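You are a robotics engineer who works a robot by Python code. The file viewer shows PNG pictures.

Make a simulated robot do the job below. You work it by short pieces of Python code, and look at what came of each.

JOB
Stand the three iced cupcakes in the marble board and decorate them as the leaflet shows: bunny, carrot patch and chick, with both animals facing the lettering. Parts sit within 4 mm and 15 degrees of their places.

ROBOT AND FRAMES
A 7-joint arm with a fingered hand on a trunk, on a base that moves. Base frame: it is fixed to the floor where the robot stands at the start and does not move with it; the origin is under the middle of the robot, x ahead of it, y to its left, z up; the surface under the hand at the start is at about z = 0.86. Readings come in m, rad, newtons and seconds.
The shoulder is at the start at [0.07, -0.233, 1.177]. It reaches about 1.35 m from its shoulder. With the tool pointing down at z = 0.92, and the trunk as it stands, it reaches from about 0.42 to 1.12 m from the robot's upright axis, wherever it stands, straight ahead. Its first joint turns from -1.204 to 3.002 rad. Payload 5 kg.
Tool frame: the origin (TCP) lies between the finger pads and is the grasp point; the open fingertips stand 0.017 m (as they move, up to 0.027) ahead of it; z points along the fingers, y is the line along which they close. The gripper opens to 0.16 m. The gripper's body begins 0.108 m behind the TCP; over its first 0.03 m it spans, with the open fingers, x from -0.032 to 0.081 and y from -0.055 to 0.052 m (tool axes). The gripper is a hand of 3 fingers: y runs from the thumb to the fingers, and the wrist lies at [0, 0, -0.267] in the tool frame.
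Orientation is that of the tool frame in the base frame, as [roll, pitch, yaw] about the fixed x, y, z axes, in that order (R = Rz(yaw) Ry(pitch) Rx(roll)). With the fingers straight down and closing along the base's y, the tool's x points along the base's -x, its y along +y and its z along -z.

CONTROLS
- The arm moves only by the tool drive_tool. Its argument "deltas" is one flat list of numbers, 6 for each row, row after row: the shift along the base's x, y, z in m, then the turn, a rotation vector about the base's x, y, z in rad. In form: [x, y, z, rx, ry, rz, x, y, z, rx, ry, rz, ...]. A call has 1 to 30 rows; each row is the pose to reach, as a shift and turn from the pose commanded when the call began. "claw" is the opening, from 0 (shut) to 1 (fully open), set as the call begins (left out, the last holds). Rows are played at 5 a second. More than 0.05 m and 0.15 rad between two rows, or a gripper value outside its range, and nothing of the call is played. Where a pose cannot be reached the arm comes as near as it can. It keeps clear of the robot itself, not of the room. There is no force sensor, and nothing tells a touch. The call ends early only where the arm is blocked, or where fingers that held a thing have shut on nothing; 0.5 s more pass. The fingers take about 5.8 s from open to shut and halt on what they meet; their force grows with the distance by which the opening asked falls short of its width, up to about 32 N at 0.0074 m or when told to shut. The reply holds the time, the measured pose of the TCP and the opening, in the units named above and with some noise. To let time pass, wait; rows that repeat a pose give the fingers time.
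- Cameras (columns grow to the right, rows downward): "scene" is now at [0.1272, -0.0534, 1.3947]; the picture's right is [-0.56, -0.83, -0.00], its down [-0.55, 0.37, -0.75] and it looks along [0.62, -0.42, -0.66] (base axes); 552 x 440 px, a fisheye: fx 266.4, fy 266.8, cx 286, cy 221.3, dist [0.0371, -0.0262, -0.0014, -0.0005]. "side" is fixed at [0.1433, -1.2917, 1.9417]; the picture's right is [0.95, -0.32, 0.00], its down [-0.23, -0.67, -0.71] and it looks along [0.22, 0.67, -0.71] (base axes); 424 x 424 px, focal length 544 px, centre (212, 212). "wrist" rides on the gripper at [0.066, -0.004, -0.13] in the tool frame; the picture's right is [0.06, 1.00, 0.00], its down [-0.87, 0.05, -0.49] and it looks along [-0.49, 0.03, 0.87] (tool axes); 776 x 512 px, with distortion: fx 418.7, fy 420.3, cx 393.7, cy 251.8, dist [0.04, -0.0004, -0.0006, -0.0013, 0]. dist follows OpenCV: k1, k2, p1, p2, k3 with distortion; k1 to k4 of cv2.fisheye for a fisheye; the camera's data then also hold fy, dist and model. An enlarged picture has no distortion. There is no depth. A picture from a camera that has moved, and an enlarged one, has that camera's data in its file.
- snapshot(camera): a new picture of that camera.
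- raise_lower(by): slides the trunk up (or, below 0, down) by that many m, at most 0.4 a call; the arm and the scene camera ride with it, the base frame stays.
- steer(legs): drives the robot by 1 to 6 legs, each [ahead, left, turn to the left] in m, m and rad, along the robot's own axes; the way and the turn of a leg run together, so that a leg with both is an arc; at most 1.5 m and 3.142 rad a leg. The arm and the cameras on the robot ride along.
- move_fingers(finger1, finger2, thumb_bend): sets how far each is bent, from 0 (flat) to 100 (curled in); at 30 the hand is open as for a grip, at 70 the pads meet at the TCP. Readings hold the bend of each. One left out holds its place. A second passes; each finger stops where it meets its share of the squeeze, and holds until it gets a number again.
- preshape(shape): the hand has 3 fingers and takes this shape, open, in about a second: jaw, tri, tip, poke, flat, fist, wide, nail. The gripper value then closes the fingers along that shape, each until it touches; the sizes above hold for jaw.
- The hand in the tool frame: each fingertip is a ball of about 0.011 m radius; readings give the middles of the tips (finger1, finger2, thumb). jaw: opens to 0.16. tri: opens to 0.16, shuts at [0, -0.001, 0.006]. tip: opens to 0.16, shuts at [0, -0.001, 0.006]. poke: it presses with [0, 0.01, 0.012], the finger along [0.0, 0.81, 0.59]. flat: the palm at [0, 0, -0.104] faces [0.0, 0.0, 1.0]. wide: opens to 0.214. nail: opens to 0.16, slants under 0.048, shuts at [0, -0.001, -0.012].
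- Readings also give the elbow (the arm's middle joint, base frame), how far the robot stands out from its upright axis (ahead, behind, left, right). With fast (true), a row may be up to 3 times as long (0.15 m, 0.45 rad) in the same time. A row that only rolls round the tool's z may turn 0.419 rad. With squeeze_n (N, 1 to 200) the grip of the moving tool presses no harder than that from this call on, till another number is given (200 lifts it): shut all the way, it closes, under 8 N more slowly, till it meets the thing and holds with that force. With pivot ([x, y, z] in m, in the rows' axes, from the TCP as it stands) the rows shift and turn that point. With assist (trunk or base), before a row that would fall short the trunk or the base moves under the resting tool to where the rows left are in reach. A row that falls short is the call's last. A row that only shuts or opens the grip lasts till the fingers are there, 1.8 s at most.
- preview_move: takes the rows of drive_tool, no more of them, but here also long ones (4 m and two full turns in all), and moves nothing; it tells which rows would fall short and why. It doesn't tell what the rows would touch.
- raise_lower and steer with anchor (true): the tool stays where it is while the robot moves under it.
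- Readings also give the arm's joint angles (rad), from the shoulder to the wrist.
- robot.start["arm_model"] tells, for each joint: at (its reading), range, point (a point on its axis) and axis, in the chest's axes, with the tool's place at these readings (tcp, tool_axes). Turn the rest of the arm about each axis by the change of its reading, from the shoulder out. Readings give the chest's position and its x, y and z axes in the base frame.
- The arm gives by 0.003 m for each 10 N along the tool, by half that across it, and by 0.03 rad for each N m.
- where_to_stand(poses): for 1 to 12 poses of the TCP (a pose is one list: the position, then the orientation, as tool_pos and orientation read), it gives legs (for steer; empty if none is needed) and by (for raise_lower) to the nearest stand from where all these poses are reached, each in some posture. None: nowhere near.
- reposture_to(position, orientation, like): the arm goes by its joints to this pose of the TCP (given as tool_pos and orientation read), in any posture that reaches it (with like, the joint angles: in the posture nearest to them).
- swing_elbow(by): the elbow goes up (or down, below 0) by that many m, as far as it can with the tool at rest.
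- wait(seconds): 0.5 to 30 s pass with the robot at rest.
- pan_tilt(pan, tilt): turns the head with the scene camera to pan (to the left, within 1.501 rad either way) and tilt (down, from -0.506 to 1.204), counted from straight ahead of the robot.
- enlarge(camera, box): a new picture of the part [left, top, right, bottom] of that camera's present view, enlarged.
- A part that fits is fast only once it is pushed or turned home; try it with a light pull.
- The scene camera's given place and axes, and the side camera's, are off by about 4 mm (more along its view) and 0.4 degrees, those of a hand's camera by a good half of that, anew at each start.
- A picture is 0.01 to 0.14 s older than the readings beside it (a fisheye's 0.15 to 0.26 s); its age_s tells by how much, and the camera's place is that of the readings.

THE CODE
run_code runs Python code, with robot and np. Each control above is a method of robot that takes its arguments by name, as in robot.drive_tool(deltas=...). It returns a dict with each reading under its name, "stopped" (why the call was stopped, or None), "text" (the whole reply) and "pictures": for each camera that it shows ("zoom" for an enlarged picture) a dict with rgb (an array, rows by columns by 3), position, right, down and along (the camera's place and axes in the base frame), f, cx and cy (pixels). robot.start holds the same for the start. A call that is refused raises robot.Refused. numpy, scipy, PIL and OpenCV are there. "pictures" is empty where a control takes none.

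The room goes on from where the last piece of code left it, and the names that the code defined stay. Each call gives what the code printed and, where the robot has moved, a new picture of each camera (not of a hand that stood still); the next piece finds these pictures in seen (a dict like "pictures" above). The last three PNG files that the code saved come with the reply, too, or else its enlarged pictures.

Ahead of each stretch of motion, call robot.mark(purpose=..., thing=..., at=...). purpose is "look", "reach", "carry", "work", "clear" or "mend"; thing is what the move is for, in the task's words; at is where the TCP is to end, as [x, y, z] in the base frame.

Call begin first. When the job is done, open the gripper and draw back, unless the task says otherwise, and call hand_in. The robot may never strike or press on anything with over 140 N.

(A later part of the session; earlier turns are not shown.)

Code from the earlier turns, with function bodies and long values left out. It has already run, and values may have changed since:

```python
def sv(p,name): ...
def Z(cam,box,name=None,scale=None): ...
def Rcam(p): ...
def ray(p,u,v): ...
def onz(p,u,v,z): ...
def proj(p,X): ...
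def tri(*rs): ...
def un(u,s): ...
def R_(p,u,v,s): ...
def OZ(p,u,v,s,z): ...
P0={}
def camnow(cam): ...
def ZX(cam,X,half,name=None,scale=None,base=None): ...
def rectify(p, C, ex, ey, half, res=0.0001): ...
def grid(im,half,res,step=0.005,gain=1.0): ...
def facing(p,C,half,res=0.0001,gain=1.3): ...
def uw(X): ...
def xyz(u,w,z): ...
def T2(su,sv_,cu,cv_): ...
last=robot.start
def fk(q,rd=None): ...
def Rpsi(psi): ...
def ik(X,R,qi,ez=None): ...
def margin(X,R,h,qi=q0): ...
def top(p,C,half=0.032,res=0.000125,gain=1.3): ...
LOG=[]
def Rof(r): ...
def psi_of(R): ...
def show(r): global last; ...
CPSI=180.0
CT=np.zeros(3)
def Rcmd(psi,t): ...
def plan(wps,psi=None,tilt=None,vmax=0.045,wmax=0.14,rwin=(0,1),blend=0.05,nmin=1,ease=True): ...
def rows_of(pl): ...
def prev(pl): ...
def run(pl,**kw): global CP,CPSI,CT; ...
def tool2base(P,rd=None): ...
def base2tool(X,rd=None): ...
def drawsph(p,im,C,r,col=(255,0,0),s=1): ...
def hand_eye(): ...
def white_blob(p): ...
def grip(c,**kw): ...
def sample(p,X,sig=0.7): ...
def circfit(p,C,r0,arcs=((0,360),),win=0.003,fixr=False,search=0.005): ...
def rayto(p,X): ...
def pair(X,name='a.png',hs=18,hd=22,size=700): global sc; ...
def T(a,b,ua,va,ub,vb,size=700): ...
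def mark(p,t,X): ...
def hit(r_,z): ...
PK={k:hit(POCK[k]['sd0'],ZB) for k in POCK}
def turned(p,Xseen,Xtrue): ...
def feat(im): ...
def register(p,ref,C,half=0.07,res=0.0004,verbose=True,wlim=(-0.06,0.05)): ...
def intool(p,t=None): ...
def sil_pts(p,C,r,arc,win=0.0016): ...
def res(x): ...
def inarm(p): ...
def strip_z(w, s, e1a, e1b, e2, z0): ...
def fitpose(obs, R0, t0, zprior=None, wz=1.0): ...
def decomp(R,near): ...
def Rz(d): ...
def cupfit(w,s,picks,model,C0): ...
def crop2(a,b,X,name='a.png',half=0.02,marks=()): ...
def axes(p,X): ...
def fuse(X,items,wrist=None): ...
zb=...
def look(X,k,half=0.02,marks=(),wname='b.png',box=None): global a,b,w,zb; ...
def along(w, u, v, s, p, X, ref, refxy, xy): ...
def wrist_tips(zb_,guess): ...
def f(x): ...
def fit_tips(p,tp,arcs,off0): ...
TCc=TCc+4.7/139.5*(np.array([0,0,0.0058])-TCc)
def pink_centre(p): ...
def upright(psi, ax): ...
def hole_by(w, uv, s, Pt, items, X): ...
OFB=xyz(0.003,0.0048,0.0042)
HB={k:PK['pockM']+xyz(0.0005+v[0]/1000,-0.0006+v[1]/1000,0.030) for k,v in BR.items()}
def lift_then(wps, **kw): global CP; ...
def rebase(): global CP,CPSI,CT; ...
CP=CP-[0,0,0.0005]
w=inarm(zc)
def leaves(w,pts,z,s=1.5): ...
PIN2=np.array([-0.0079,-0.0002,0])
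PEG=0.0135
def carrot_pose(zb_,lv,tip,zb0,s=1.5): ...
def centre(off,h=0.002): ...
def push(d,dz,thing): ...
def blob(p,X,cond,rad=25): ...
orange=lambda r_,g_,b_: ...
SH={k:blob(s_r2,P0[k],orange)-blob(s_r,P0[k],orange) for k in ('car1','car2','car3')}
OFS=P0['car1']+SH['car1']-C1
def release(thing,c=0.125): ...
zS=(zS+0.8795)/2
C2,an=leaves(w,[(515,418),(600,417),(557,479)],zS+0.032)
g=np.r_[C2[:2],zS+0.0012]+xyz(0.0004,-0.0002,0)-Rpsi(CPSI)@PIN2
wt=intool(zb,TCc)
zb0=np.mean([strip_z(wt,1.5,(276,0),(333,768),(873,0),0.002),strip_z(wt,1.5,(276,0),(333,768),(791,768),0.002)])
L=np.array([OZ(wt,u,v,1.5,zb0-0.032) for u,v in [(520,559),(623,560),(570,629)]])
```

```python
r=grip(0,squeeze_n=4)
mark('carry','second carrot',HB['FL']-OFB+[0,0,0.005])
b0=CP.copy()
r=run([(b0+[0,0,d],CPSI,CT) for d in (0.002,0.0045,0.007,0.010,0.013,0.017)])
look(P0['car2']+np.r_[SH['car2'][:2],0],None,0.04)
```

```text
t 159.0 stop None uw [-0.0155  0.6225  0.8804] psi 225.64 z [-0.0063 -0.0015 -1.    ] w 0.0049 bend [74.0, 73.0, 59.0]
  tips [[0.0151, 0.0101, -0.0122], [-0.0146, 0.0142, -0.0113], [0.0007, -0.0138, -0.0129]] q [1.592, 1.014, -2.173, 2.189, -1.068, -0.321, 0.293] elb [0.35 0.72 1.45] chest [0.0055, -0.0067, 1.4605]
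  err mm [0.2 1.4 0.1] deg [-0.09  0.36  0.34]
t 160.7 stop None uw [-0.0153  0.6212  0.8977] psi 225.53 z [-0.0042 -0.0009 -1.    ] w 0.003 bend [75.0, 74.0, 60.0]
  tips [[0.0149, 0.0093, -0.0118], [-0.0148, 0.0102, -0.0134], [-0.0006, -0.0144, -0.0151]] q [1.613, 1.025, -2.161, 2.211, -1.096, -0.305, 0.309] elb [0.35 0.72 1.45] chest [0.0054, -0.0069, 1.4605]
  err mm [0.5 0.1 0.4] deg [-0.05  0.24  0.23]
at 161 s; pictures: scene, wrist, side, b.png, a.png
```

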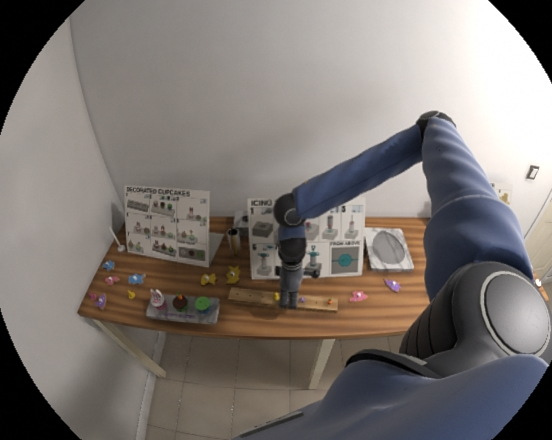

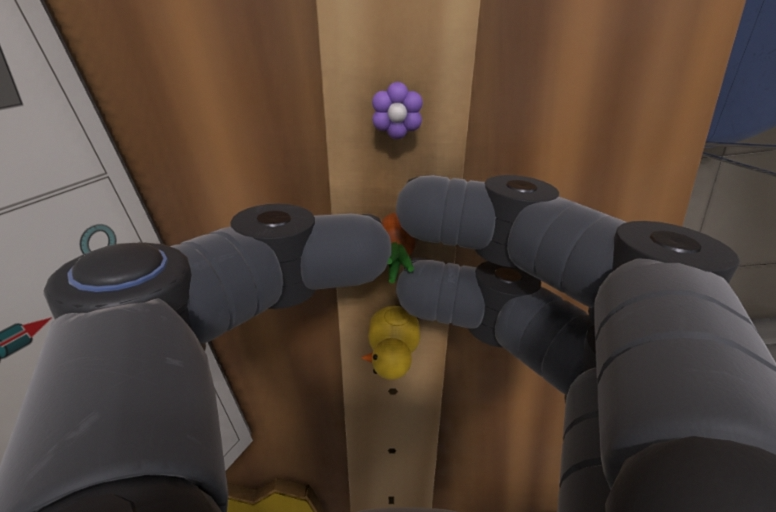

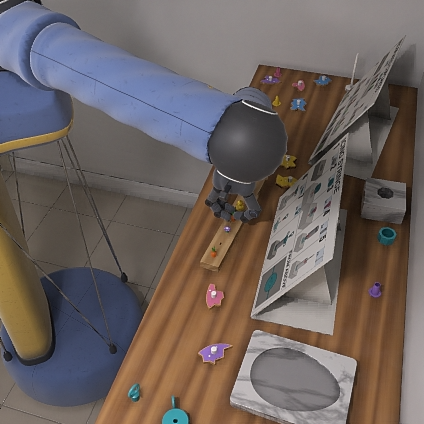

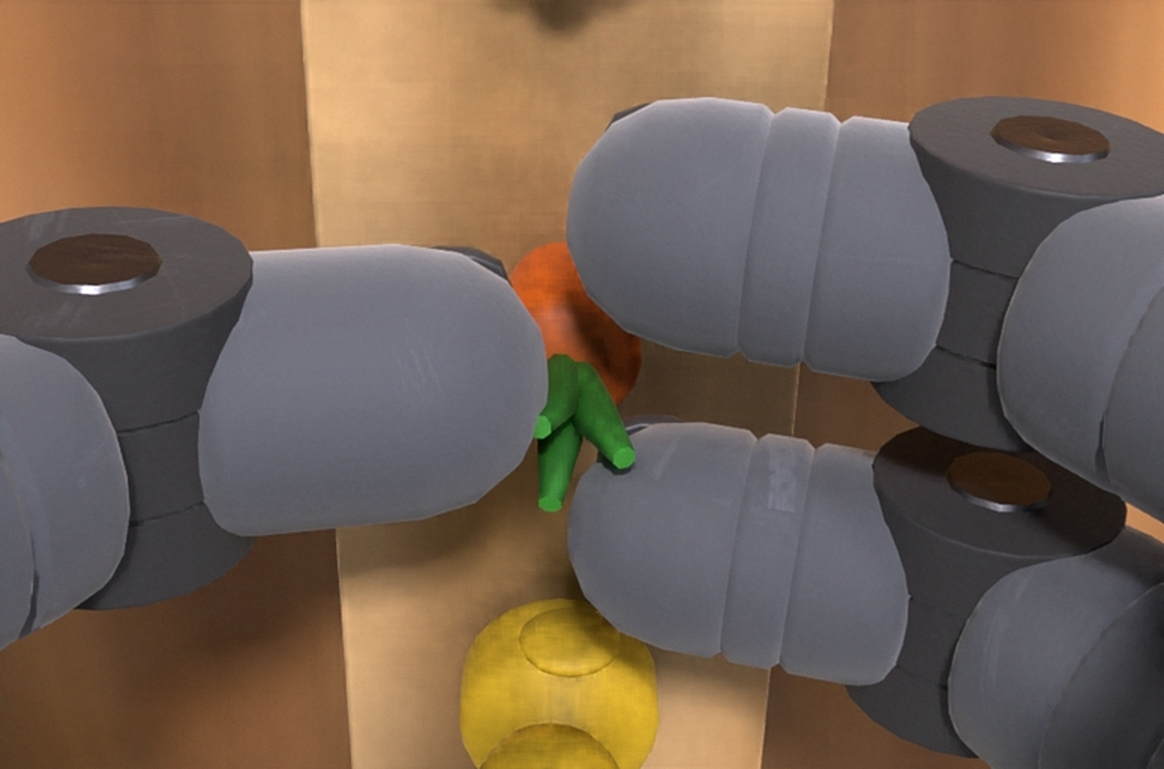

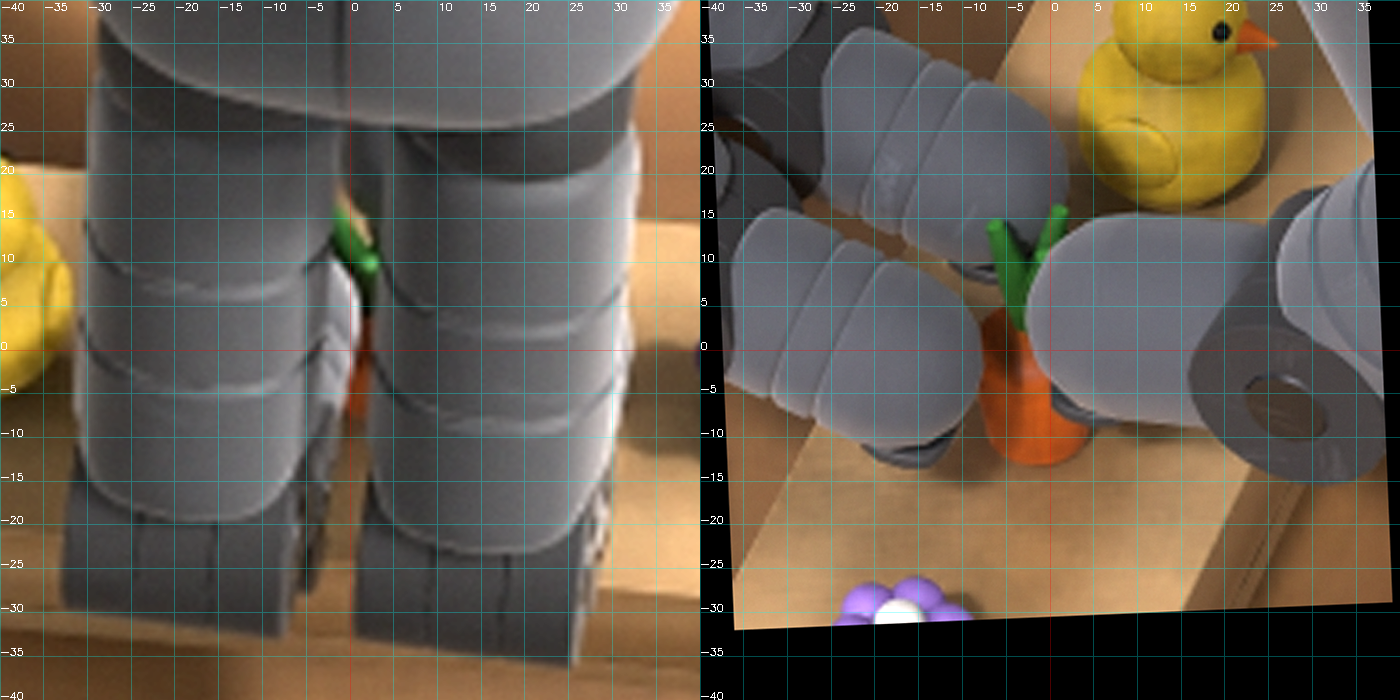

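```python
for k in HB: print(k,uw(HB[k]-PK['pockM']))
print(np.linalg.norm(HB['B']-HB['FL']),np.linalg.norm(HB['B']-HB['FR']),np.linalg.norm(HB['FR']-HB['FL']),PEG)
mark('mend','second carrot',b0)
r=grip(0.125)
look(P0['car2']+np.r_[SH['car2'][:2],0],None,0.04)
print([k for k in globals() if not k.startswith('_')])
```

```text
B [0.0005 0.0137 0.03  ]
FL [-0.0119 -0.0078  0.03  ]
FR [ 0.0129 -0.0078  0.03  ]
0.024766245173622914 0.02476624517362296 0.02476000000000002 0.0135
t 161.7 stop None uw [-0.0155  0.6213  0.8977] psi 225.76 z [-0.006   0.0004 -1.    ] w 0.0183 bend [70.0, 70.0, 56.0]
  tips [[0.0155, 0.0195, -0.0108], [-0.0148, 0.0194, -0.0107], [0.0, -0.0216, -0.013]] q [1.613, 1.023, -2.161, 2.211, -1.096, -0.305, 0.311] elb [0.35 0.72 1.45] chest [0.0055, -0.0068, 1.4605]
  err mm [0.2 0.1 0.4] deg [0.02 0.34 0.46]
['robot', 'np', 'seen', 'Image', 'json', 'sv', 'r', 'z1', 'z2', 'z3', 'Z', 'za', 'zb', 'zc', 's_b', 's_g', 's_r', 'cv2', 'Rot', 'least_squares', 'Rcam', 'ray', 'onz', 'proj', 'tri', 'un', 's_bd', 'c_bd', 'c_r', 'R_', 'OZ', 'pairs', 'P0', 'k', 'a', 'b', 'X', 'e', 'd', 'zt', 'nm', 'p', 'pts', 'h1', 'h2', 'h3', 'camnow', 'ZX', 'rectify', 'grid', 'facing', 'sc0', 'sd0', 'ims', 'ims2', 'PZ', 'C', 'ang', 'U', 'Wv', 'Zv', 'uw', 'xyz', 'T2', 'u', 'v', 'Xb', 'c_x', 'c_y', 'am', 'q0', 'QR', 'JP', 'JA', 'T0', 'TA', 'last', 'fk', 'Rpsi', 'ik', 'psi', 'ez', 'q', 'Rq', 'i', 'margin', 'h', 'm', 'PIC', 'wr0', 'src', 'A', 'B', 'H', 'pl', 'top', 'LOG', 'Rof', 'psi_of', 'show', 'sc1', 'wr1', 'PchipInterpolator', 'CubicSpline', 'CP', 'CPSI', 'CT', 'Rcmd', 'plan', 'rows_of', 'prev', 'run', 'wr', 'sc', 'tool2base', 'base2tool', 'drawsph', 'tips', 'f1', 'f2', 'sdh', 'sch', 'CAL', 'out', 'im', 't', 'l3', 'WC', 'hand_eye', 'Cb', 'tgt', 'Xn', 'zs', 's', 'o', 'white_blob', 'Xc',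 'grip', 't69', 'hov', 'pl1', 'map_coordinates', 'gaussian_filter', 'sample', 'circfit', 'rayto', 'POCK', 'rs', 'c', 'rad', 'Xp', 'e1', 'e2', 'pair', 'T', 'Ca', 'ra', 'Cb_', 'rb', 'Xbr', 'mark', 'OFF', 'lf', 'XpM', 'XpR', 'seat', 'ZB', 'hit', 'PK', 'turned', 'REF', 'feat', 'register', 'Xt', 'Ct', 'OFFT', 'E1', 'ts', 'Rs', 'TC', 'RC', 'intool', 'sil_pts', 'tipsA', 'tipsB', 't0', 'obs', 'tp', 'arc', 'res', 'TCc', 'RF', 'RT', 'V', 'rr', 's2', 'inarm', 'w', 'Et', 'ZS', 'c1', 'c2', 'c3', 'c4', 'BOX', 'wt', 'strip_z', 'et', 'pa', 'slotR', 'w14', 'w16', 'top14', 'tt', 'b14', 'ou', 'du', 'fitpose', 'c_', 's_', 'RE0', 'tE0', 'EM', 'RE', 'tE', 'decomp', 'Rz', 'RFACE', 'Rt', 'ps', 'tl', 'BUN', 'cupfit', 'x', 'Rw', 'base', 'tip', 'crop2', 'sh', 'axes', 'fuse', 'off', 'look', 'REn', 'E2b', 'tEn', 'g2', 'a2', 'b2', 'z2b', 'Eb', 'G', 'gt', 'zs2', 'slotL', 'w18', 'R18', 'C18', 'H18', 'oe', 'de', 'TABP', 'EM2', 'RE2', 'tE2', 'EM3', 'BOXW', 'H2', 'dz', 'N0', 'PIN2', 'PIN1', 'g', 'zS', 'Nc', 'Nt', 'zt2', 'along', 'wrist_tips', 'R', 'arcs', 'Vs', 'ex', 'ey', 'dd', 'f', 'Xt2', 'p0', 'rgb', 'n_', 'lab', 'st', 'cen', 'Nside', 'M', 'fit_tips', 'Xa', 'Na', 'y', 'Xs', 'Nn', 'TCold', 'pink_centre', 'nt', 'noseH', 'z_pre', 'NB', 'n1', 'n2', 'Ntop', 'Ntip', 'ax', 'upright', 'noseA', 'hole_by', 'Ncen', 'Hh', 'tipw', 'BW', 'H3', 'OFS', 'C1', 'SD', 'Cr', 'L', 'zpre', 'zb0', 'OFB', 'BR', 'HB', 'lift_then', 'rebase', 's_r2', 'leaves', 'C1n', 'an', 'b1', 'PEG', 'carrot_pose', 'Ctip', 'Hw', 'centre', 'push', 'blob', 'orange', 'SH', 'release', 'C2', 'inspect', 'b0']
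at 162 s; pictures: scene, wrist, side, b.png, a.png
```

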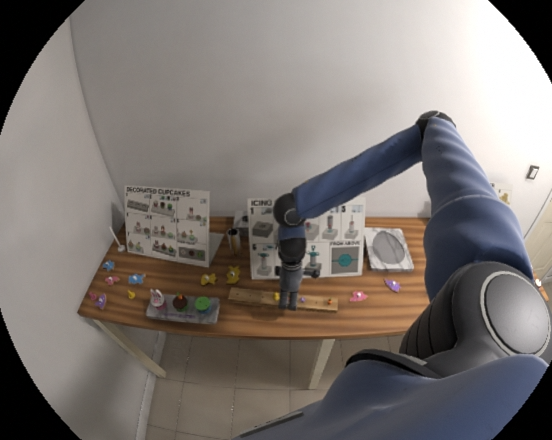

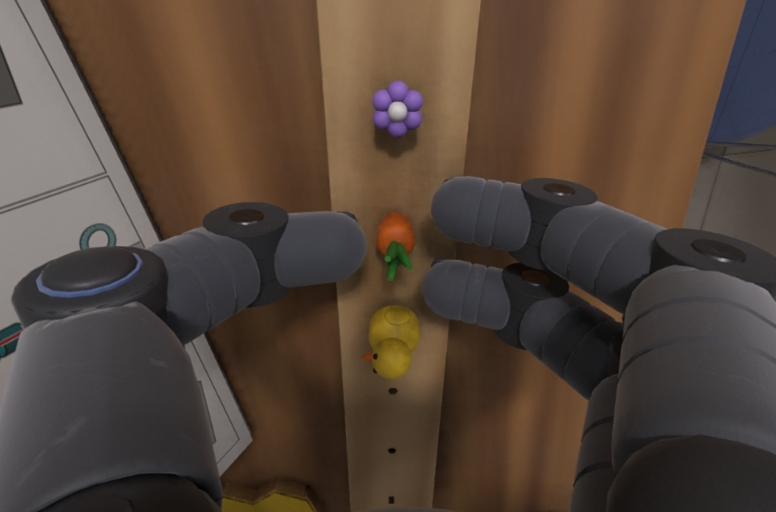

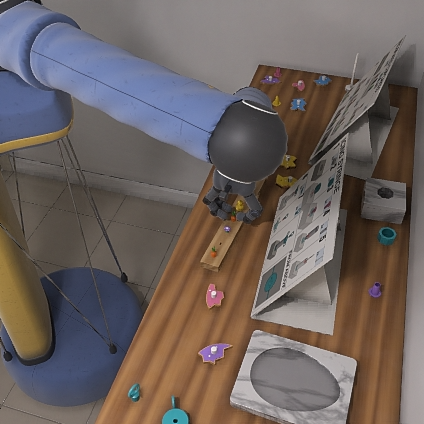

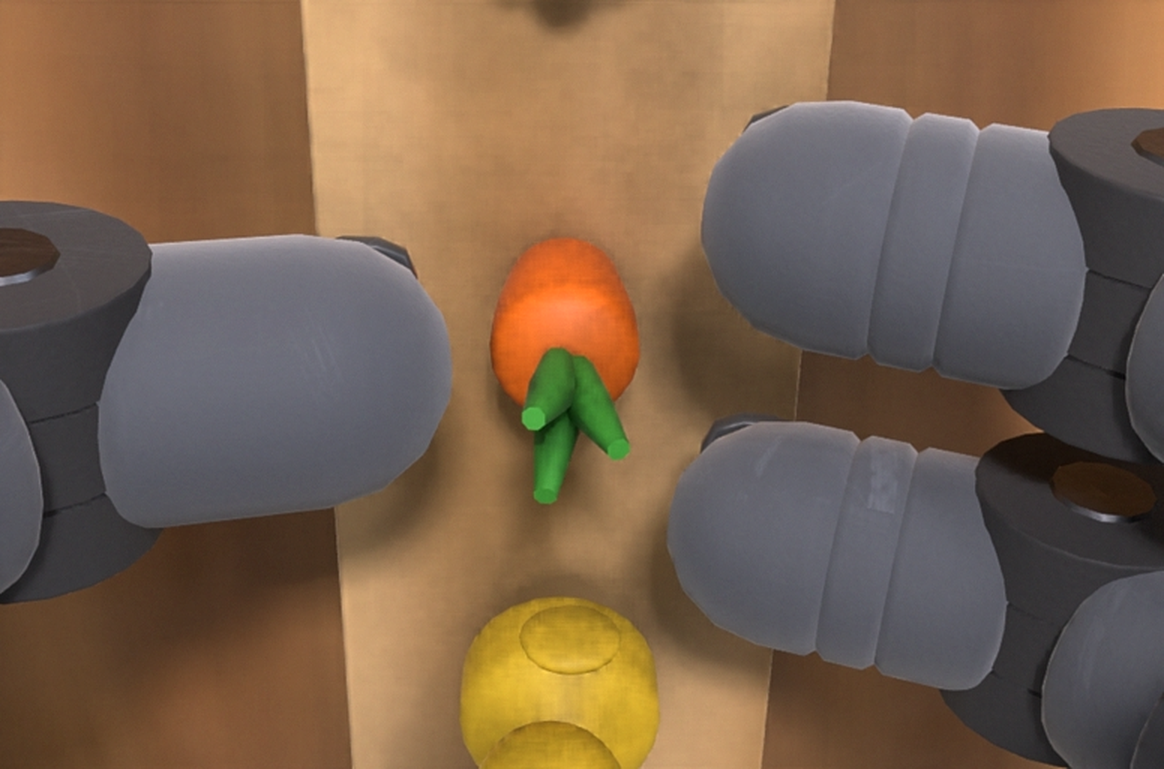

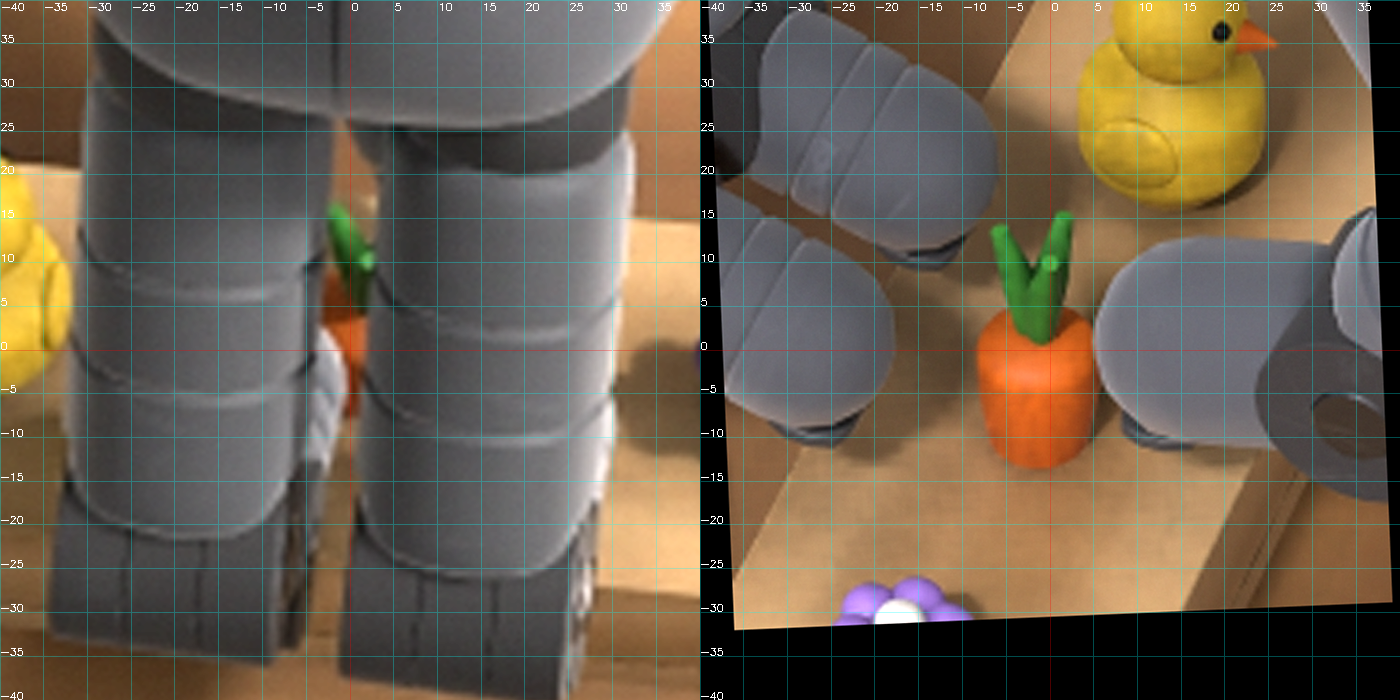

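```python
for l in LOG[24:]:
    T=np.array(l['fingertips'])*1000
    print('%6.1f'%l['t'],l['shape'],np.round(uw(np.array(l['tool_pos'])),4),'psi %.0f'%psi_of(Rof(l)),'w %.1f'%(l['grip_width']*1000),l['bend'],'f1',T[0,1:],'f2',T[1,1:],'th',T[2,1:],l['stopped'])
print(LOG[-3]['text'])
```

```text
64.6 tip [-0.2061  0.6442  0.9155] psi 198 w 17.2 [66.0, 66.0, 66.0] f1 [19.8  6.9] f2 [18.7  6.8] th [-20.9   4.3] None
  65.7 tip [-0.206   0.6443  0.9155] psi 198 w 1.1 [70.0, 71.0, 69.0] f1 [11.1  5.6] f2 [7.  4.5] th [-12.3   3.7] None
  67.3 tip [-0.2061  0.6444  0.9439] psi 198 w 1.1 [70.0, 72.0, 69.0] f1 [11.1  5.6] f2 [6.  5.2] th [-10.5   3.8] None
  73.0 tip [-0.4626  0.586   0.961 ] psi 20 w 0.5 [70.0, 72.0, 69.0] f1 [9.8 5.6] f2 [6.  5.2] th [-11.9   4.1] None
  73.7 tip [-0.4684  0.5873  0.9583] psi 20 w 0.5 [70.0, 72.0, 69.0] f1 [9.8 5.6] f2 [6.  5.2] th [-11.9   4.1] None
  75.2 tip [-0.4684  0.5873  0.9447] psi 20 w 0.5 [70.0, 72.0, 69.0] f1 [9.8 5.6] f2 [6.  5.2] th [-11.9   4.1] None
  76.1 tip [-0.4685  0.5881  0.942 ] psi 20 w 0.5 [70.0, 72.0, 69.0] f1 [9.8 5.6] f2 [6.  5.2] th [-10.1   3.3] None
  77.2 tip [-0.4687  0.587   0.9419] psi 20 w 14.1 [67.0, 67.0, 66.0] f1 [17.1  5.7] f2 [15.6  5.7] th [-17.6   3.5] None
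  81.9 tip [0.0768 0.6043 0.9531] psi 14 w 14.1 [67.0, 67.0, 66.0] f1 [17.1  5.7] f2 [17.5  5.8] th [-17.6   3.5] None
  83.7 tip [0.0771 0.6066 0.9211] psi 14 w 14.1 [67.0, 67.0, 66.0] f1 [17.1  5.7] f2 [17.5  5.8] th [-17.6   3.5] None
  85.7 tip [0.0789 0.6057 0.9212] psi 14 w 0.8 [70.0, 72.0, 70.0] f1 [10.9  6.7] f2 [4.9 3.9] th [-11.2   4.1] None
  87.2 tip [0.0798 0.608  0.9513] psi 14 w 0.7 [70.0, 72.0, 70.0] f1 [10.9  6.7] f2 [4.9 3.9] th [-11.2   4.1] None
  93.1 tip [-0.4993  0.5965  0.9691] psi 200 w 0.7 [70.0, 72.0, 70.0] f1 [10.9  6.7] f2 [4.9 3.9] th [-11.2   4.1] None
  94.2 tip [-0.4974  0.6005  0.9633] psi 200 w 0.7 [70.0, 72.0, 70.0] f1 [10.9  6.7] f2 [4.9 3.9] th [-11.2   4.1] None
  95.9 tip [-0.4982  0.5971  0.9496] psi 201 w 0.8 [70.0, 72.0, 70.0] f1 [10.9  6.7] f2 [4.9 3.9] th [-11.2   4.1] None
  97.3 tip [-0.4983  0.597   0.9493] psi 201 w 15.6 [66.0, 66.0, 66.0] f1 [18.5  6.6] f2 [18.4  5.4] th [-18.7   4.8] None
 100.7 tip [-0.1013  0.6258  0.9314] psi 204 w 15.9 [66.0, 66.0, 66.0] f1 [19.7  5.3] f2 [18.4  5.4] th [-18.7   4.8] None
 102.2 tip [-0.1     0.6241  0.9034] psi 204 w 15.9 [66.0, 66.0, 66.0] f1 [19.7  5.3] f2 [18.4  5.4] th [-18.7   4.8] None
 103.0 tip [-0.102   0.6257  0.9001] psi 204 w 16.4 [66.0, 67.0, 66.0] f1 [17.2  6. ] f2 [18.4  5.4] th [-18.7   4.8] None
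 104.5 tip [-0.1023  0.6255  0.9002] psi 204 w 2.9 [71.0, 69.0, 69.0] f1 [6.8 4.5] f2 [12.8  6. ] th [-13.3   4.5] None
 106.4 tip [-0.1022  0.6267  0.9221] psi 204 w 0.0 [72.0, 71.0, 70.0] f1 [6.3 6.2] f2 [7.7 6.3] th [-8.8  3.4] stopped in row 7: the held thing left the tool; the commanded pose is now the measured one
 107.3 nail [-0.1021  0.6265  0.9222] psi 204 w 159.8 [33.0, 32.0, 31.0] f1 [83.5  8.2] f2 [87.3  7.6] th [-87.6   6.7] None
 114.3 nail [-0.1008  0.6262  0.9068] psi 204 w 18.4 [71.0, 71.0, 56.0] f1 [ 18.9 -12.1] f2 [ 18.5 -12. ] th [-20.7 -13. ] None
 116.0 nail [-0.1012  0.6258  0.88  ] psi 204 w 18.4 [71.0, 71.0, 56.0] f1 [ 18.9 -12.1] f2 [ 18.5 -12. ] th [-20.7 -13. ] None
 116.6 nail [-0.1019  0.6262  0.8793] psi 204 w 18.5 [71.0, 71.0, 56.0] f1 [ 18.9 -12.1] f2 [ 18.5 -12. ] th [-21.4 -14. ] None
 117.8 nail [-0.1019  0.6262  0.8794] psi 204 w 5.4 [75.0, 73.0, 60.0] f1 [ 10.2 -11.5] f2 [ 15.  -12.2] th [-15.1 -14.5] None
 119.2 nail [-0.1035  0.6252  0.903 ] psi 204 w 3.2 [75.0, 73.0, 60.0] f1 [  9.6 -13.2] f2 [ 12.8 -12. ] th [-14.2 -12.8] None
 120.2 nail [-0.1034  0.6252  0.903 ] psi 204 w 3.2 [75.0, 73.0, 60.0] f1 [  9.6 -13.2] f2 [ 12.8 -12. ] th [-14.2 -12.8] None
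 124.0 nail [-0.4832  0.5644  0.9293] psi 167 w 3.2 [75.0, 73.0, 60.0] f1 [  9.6 -13.2] f2 [ 12.8 -12. ] th [-14.2 -12.8] None
 124.6 nail [-0.4807  0.5646  0.9254] psi 167 w 3.2 [75.0, 73.0, 60.0] f1 [  9.6 -13.2] f2 [ 12.8 -12. ] th [-14.2 -12.8] None
 125.9 nail [-0.4814  0.5636  0.9115] psi 167 w 3.1 [75.0, 74.0, 60.0] f1 [  9.6 -13.2] f2 [ 12.8 -12. ] th [-14.2 -12.8] None
 128.2 nail [-0.4809  0.5638  0.9118] psi 167 w 20.3 [71.0, 71.0, 56.0] f1 [ 20.7 -11.7] f2 [ 19.2 -12. ] th [-21.8 -13.4] None
 131.5 nail [-0.151   0.6263  0.9059] psi 169 w 19.7 [70.0, 70.0, 56.0] f1 [ 20.7 -11.7] f2 [ 21.2 -10.9] th [-21.8 -13.4] None
 133.2 nail [-0.1516  0.6279  0.8814] psi 169 w 19.8 [70.0, 71.0, 56.0] f1 [ 20.7 -11.7] f2 [ 20.4 -11.8] th [-21.8 -13.4] None
 134.7 nail [-0.1514  0.6283  0.8812] psi 169 w 4.7 [75.0, 73.0, 59.0] f1 [  8.7 -12.6] f2 [ 12.8 -12.5] th [-15.  -13.7] None
 136.8 nail [-0.212   0.6208  0.9673] psi 197 w 0.0 [76.0, 76.0, 84.0] f1 [  5.9 -12.3] f2 [  7.5 -12.2] th [ -9.6 -13.6] stopped in row 9: the held thing left the tool; the commanded pose is now the measured one
 140.5 nail [-0.1527  0.6409  0.9069] psi 257 w 18.5 [70.0, 71.0, 55.0] f1 [ 20.6 -10.6] f2 [ 21.1 -11.3] th [-21.6 -13.4] None
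 141.9 nail [-0.1516  0.6426  0.8797] psi 257 w 19.0 [71.0, 71.0, 55.0] f1 [ 20.2 -12.3] f2 [ 21.1 -11.3] th [-21.6 -13.4] None
 143.3 nail [-0.1514  0.6426  0.8793] psi 257 w 5.4 [75.0, 73.0, 59.0] f1 [ 10.1 -12.2] f2 [ 13.7 -12.5] th [-14.6 -14. ] None
 145.1 nail [-0.1527  0.6417  0.896 ] psi 257 w 4.8 [75.0, 73.0, 59.0] f1 [ 10.1 -12.2] f2 [ 14.  -10.8] th [-14.6 -14. ] None
 148.7 nail [-0.3906  0.5919  0.9308] psi 231 w 4.4 [75.0, 73.0, 59.0] f1 [  8.5 -12.5] f2 [ 14.  -10.8] th [-14.6 -14. ] None
 149.5 nail [-0.3888  0.595   0.9269] psi 231 w 4.4 [75.0, 73.0, 59.0] f1 [  8.5 -12.5] f2 [ 14.  -10.8] th [-14.6 -14. ] None
 151.5 nail [-0.3894  0.5951  0.9104] psi 231 w 4.6 [75.0, 73.0, 59.0] f1 [  8.5 -12.5] f2 [ 14.  -10.8] th [-14.6 -14. ] None
 152.7 nail [-0.3893  0.5951  0.9103] psi 231 w 19.2 [71.0, 70.0, 55.0] f1 [ 19.7 -11.5] f2 [ 20.7 -10.4] th [-22.7 -13.6] None
 156.2 nail [-0.0136  0.62    0.9074] psi 226 w 19.1 [71.0, 70.0, 56.0] f1 [ 19.7 -11.5] f2 [ 20.7 -10.4] th [-22.3 -13.5] None
 157.8 nail [-0.0159  0.6222  0.8807] psi 226 w 19.1 [71.0, 70.0, 56.0] f1 [ 19.7 -11.5] f2 [ 20.7 -10.4] th [-22.3 -13.5] None
 159.0 nail [-0.0155  0.6225  0.8804] psi 226 w 4.9 [74.0, 73.0, 59.0] f1 [ 10.1 -12.2] f2 [ 14.2 -11.3] th [-13.8 -12.9] None
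 160.7 nail [-0.0153  0.6212  0.8977] psi 226 w 3.0 [75.0, 74.0, 60.0] f1 [  9.3 -11.8] f2 [ 10.2 -13.4] th [-14.4 -15.1] None
 161.7 nail [-0.0155  0.6213  0.8977] psi 226 w 18.3 [70.0, 70.0, 56.0] f1 [ 19.5 -10.8] f2 [ 19.4 -10.7] th [-21.6 -13. ] None
t: 159.0
tool_pos: [0.5206, -0.3416, 0.8804]
orientation: [3.139, 0.006, -2.345]
grip_width: 0.0049
shape: nail
bend: [74.0, 73.0, 59.0]
fingertips: [[0.0151, 0.0101, -0.0122], [-0.0146, 0.0142, -0.0113], [0.0007, -0.0138, -0.0129]]
joint angles: [1.592, 1.014, -2.173, 2.189, -1.068, -0.321, 0.293]
elbow: [0.3952, -0.6948, 1.4476]
joints allow a turn about the tool's z of: [2.618, -3.316]
trunk travel left (down, up): [-0.851, 0.089]
robot x, y, heading: [0.0019, 0.0017, -0.003]
stands out: [0.622, 0.28, 0.28, 0.795]
chest position: [0.0055, -0.0067, 1.4605]
chest axes: [[1.0, 0.0, -0.0035], [0.0, 1.0, 0.0049], [0.0035, -0.0049, 1.0]]
head pan, tilt: [-0.6, 0.716]
at 162 s; pictures: none, as the robot has not moved
```

```python
zS2=np.mean([strip_z(w,1.5,(301,0),(352,768),(833,0),0.88),strip_z(w,1.5,(301,0),(352,768),(761,768),0.88)]);print(zS2)
C2n,an=leaves(w,[(533,418),(618,449),(545,495)],zS2+0.032);print(uw(C2n),an)
g=np.r_[C2n[:2],0.8783]-Rof(last)@PIN2;g[2]=0.8783
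print(uw(g))
mark('mend','second carrot',g)
r=run(plan([np.r_[g[:2],CP[2]-0.005],g],vmax=0.005,blend=0.003))
look(P0['car2']+np.r_[SH['car2'][:2],0],None,0.04)
```

```text
0.8793729634011156
[-0.0209  0.6223  0.9114] 31.04932478317491
[-0.0131  0.6208  0.8783]
t 163.1 stop None uw [-0.0112  0.6215  0.8809] psi 225.76 z [-0.004   0.0001 -1.    ] w 0.019 bend [71.0, 70.0, 56.0]
  tips [[0.0147, 0.0201, -0.0122], [-0.0151, 0.0202, -0.0117], [0.0, -0.0216, -0.013]] q [1.583, 1.021, -2.164, 2.19, -1.073, -0.325, 0.288] elb [0.35 0.71 1.44] chest [0.0052, -0.0067, 1.4606]
  err mm [1.9 0.7 2.6] deg [0.01 0.23 0.46]
at 163 s; pictures: scene, wrist, side, b.png, a.png
```

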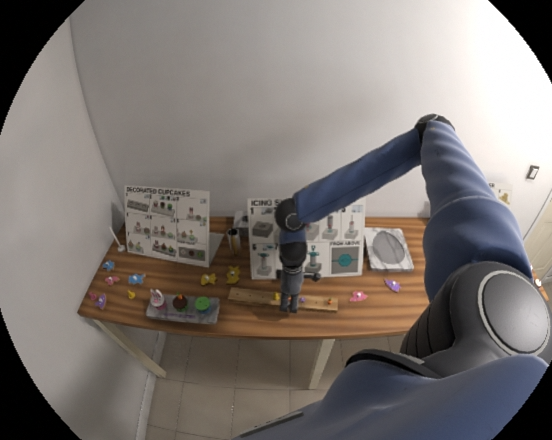

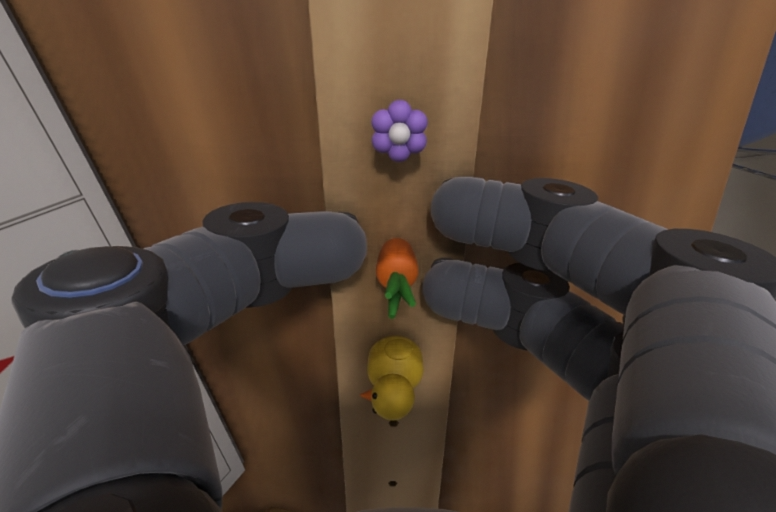

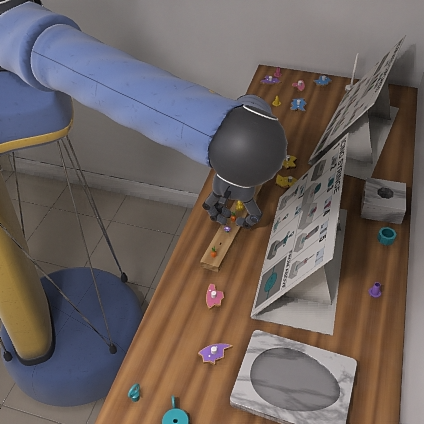

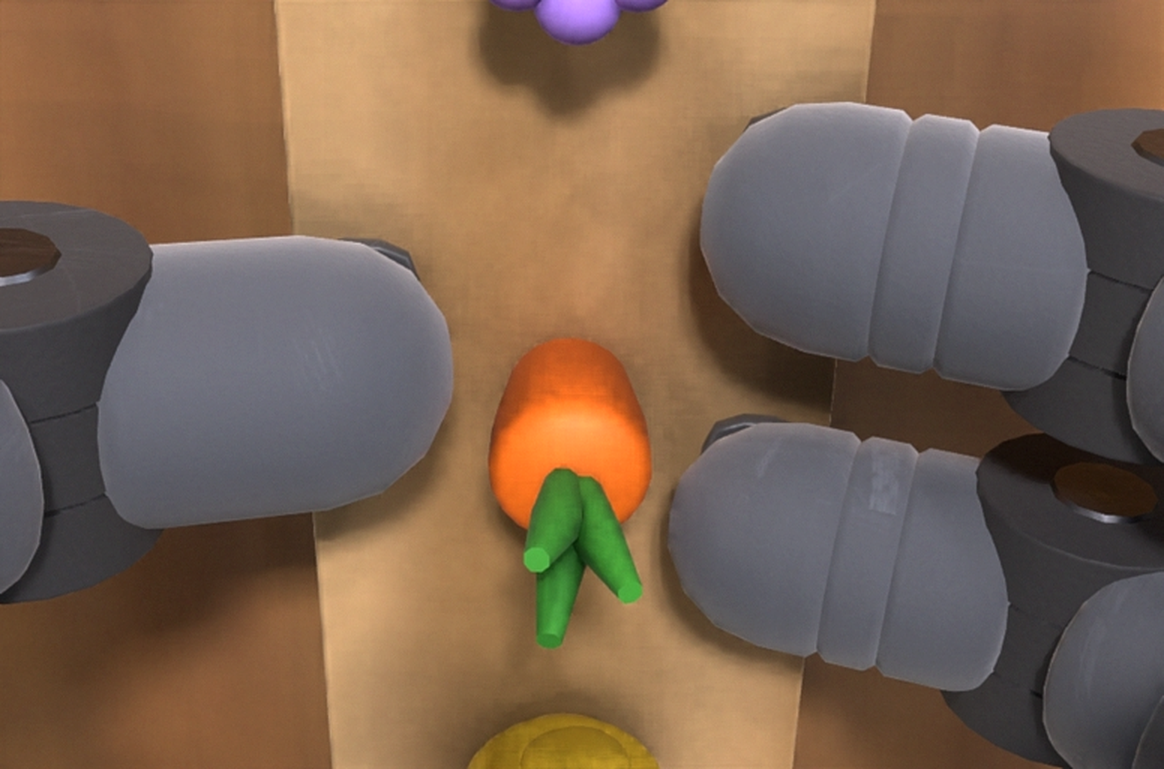

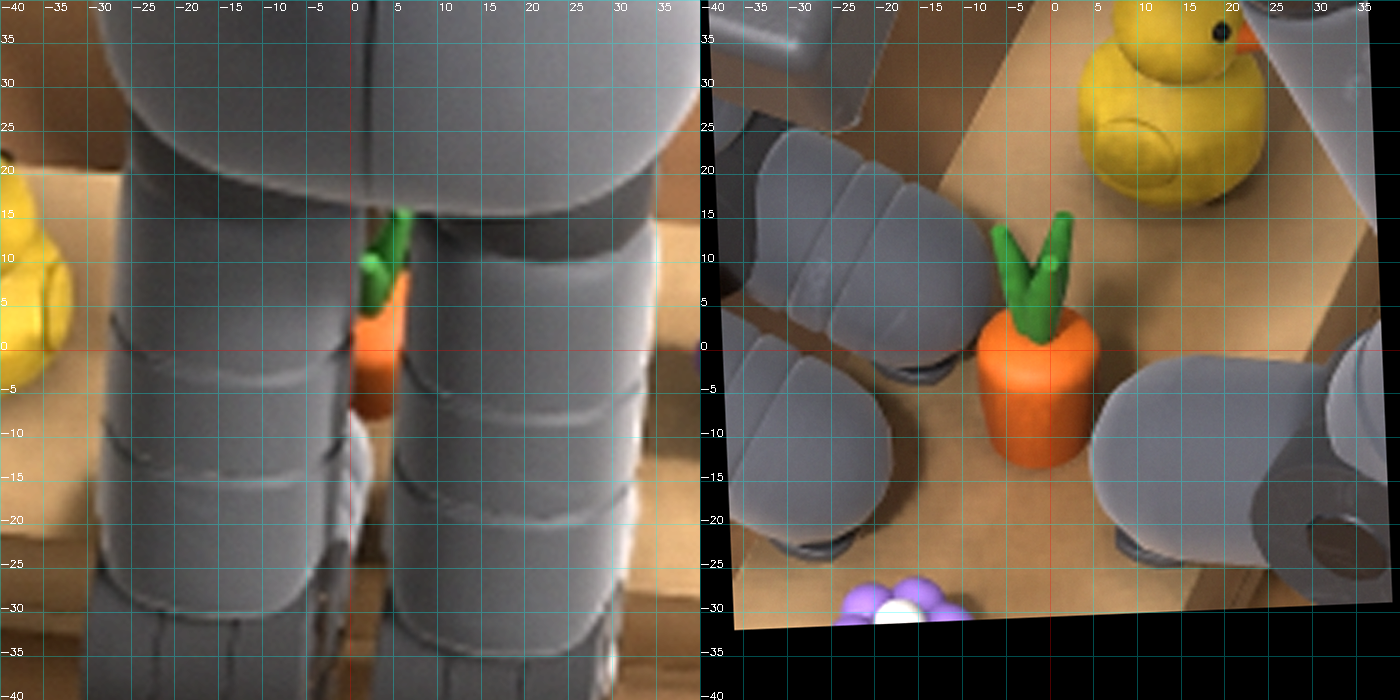

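```python
r=run([(CP+[0,0,0.0018],CPSI,CT)])
look(P0['car2']+np.r_[SH['car2'][:2],0],None,0.04)
```

```text
t 163.6 stop None uw [-0.0124  0.6205  0.8801] psi 225.76 z [-0.004   0.0001 -1.    ] w 0.019 bend [71.0, 70.0, 56.0]
  tips [[0.0147, 0.0201, -0.0122], [-0.0151, 0.0202, -0.0117], [0.0, -0.0216, -0.013]] q [1.583, 1.021, -2.162, 2.19, -1.073, -0.325, 0.29] elb [0.35 0.71 1.44] chest [0.0053, -0.0068, 1.4605]
  err mm [ 0.7 -0.3  0. ] deg [0.01 0.23 0.46]
at 164 s; pictures: scene, wrist, side, b.png, a.png
```

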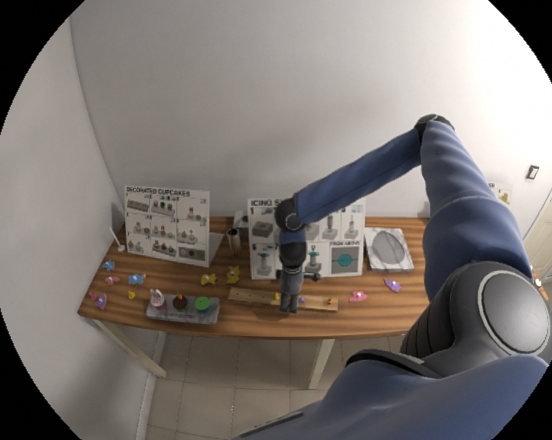

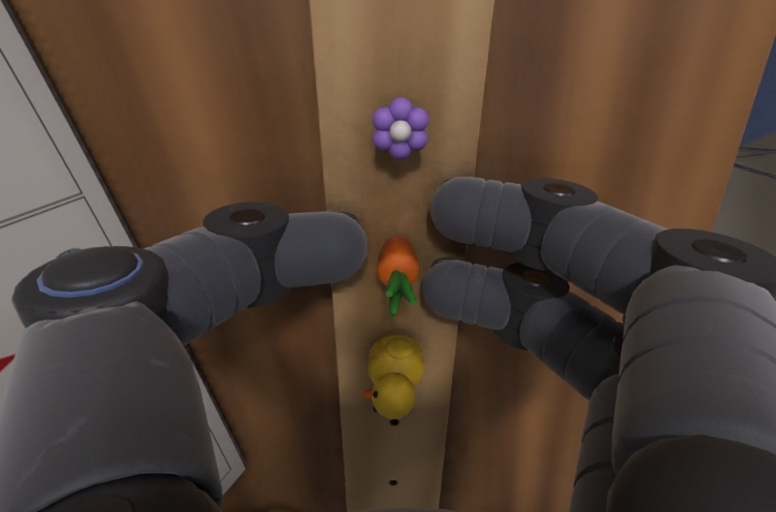

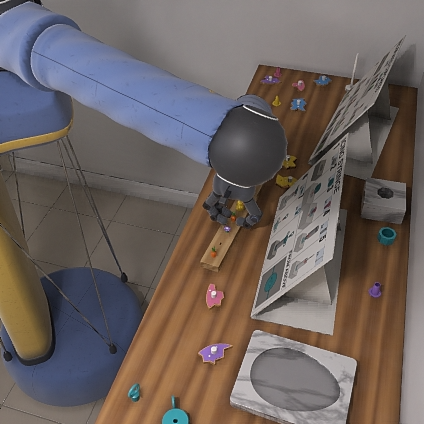

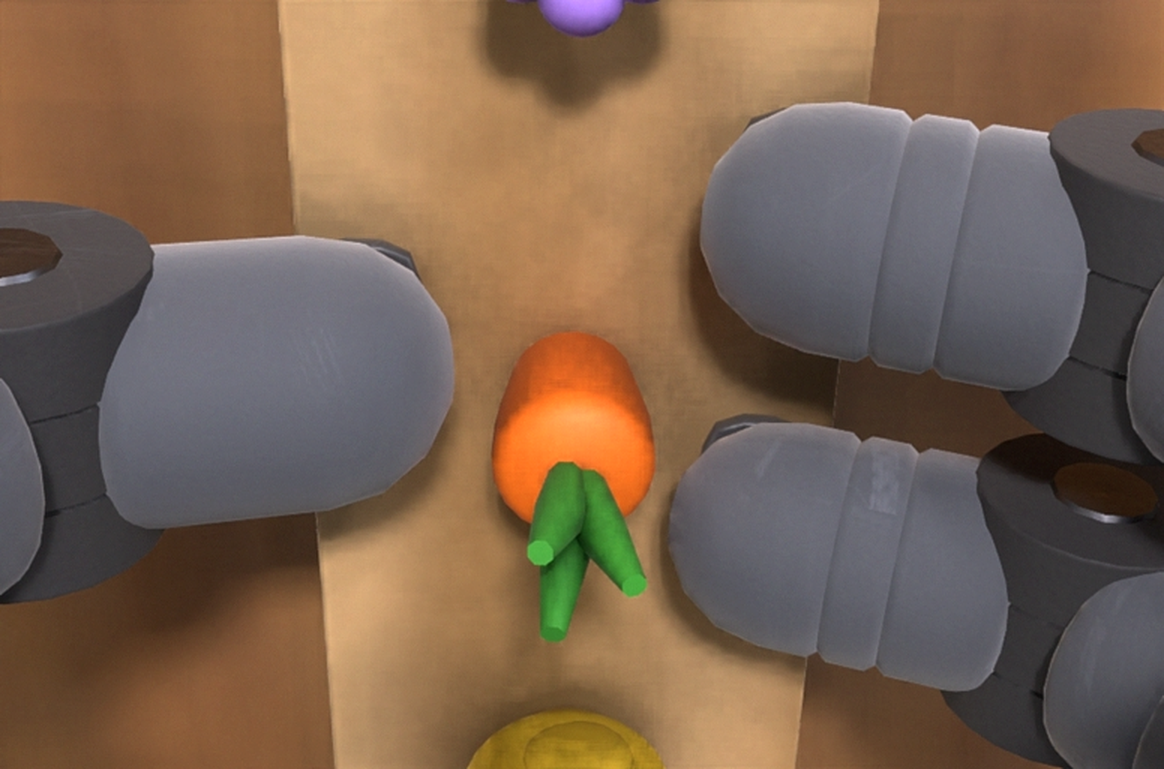

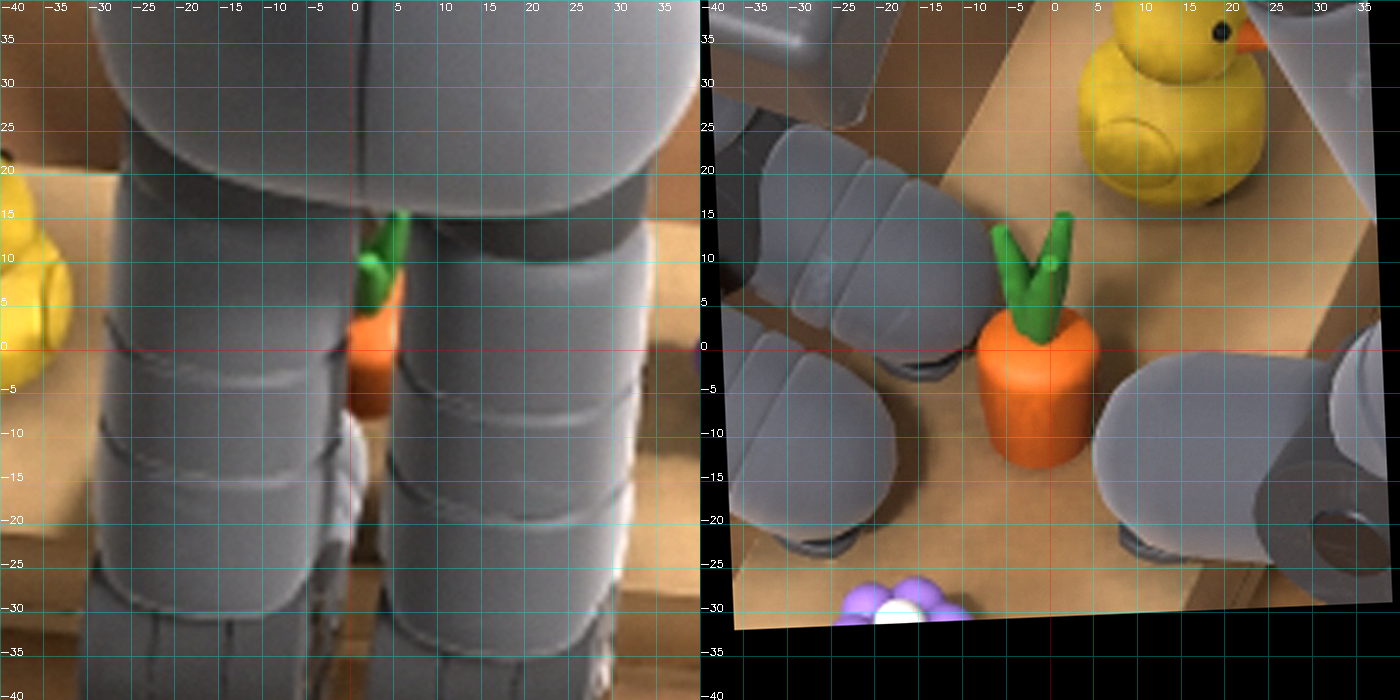

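```python
zpre=zb
r=grip(0,squeeze_n=7.5)
look(P0['car2']+np.r_[SH['car2'][:2],0],None,0.04)
```

```text
t 165.5 stop None uw [-0.0123  0.6203  0.8801] psi 225.64 z [-0.0054 -0.0017 -1.    ] w 0.0041 bend [76.0, 73.0, 60.0]
  tips [[0.0153, 0.0086, -0.0138], [-0.0147, 0.0142, -0.0119], [-0.0004, -0.0149, -0.0134]] q [1.583, 1.021, -2.162, 2.19, -1.073, -0.325, 0.29] elb [0.35 0.72 1.44] chest [0.0057, -0.0069, 1.4605]
  err mm [ 0.8 -0.5  0. ] deg [-0.1   0.31  0.34]
at 165 s; pictures: scene, wrist, side, b.png, a.png
```

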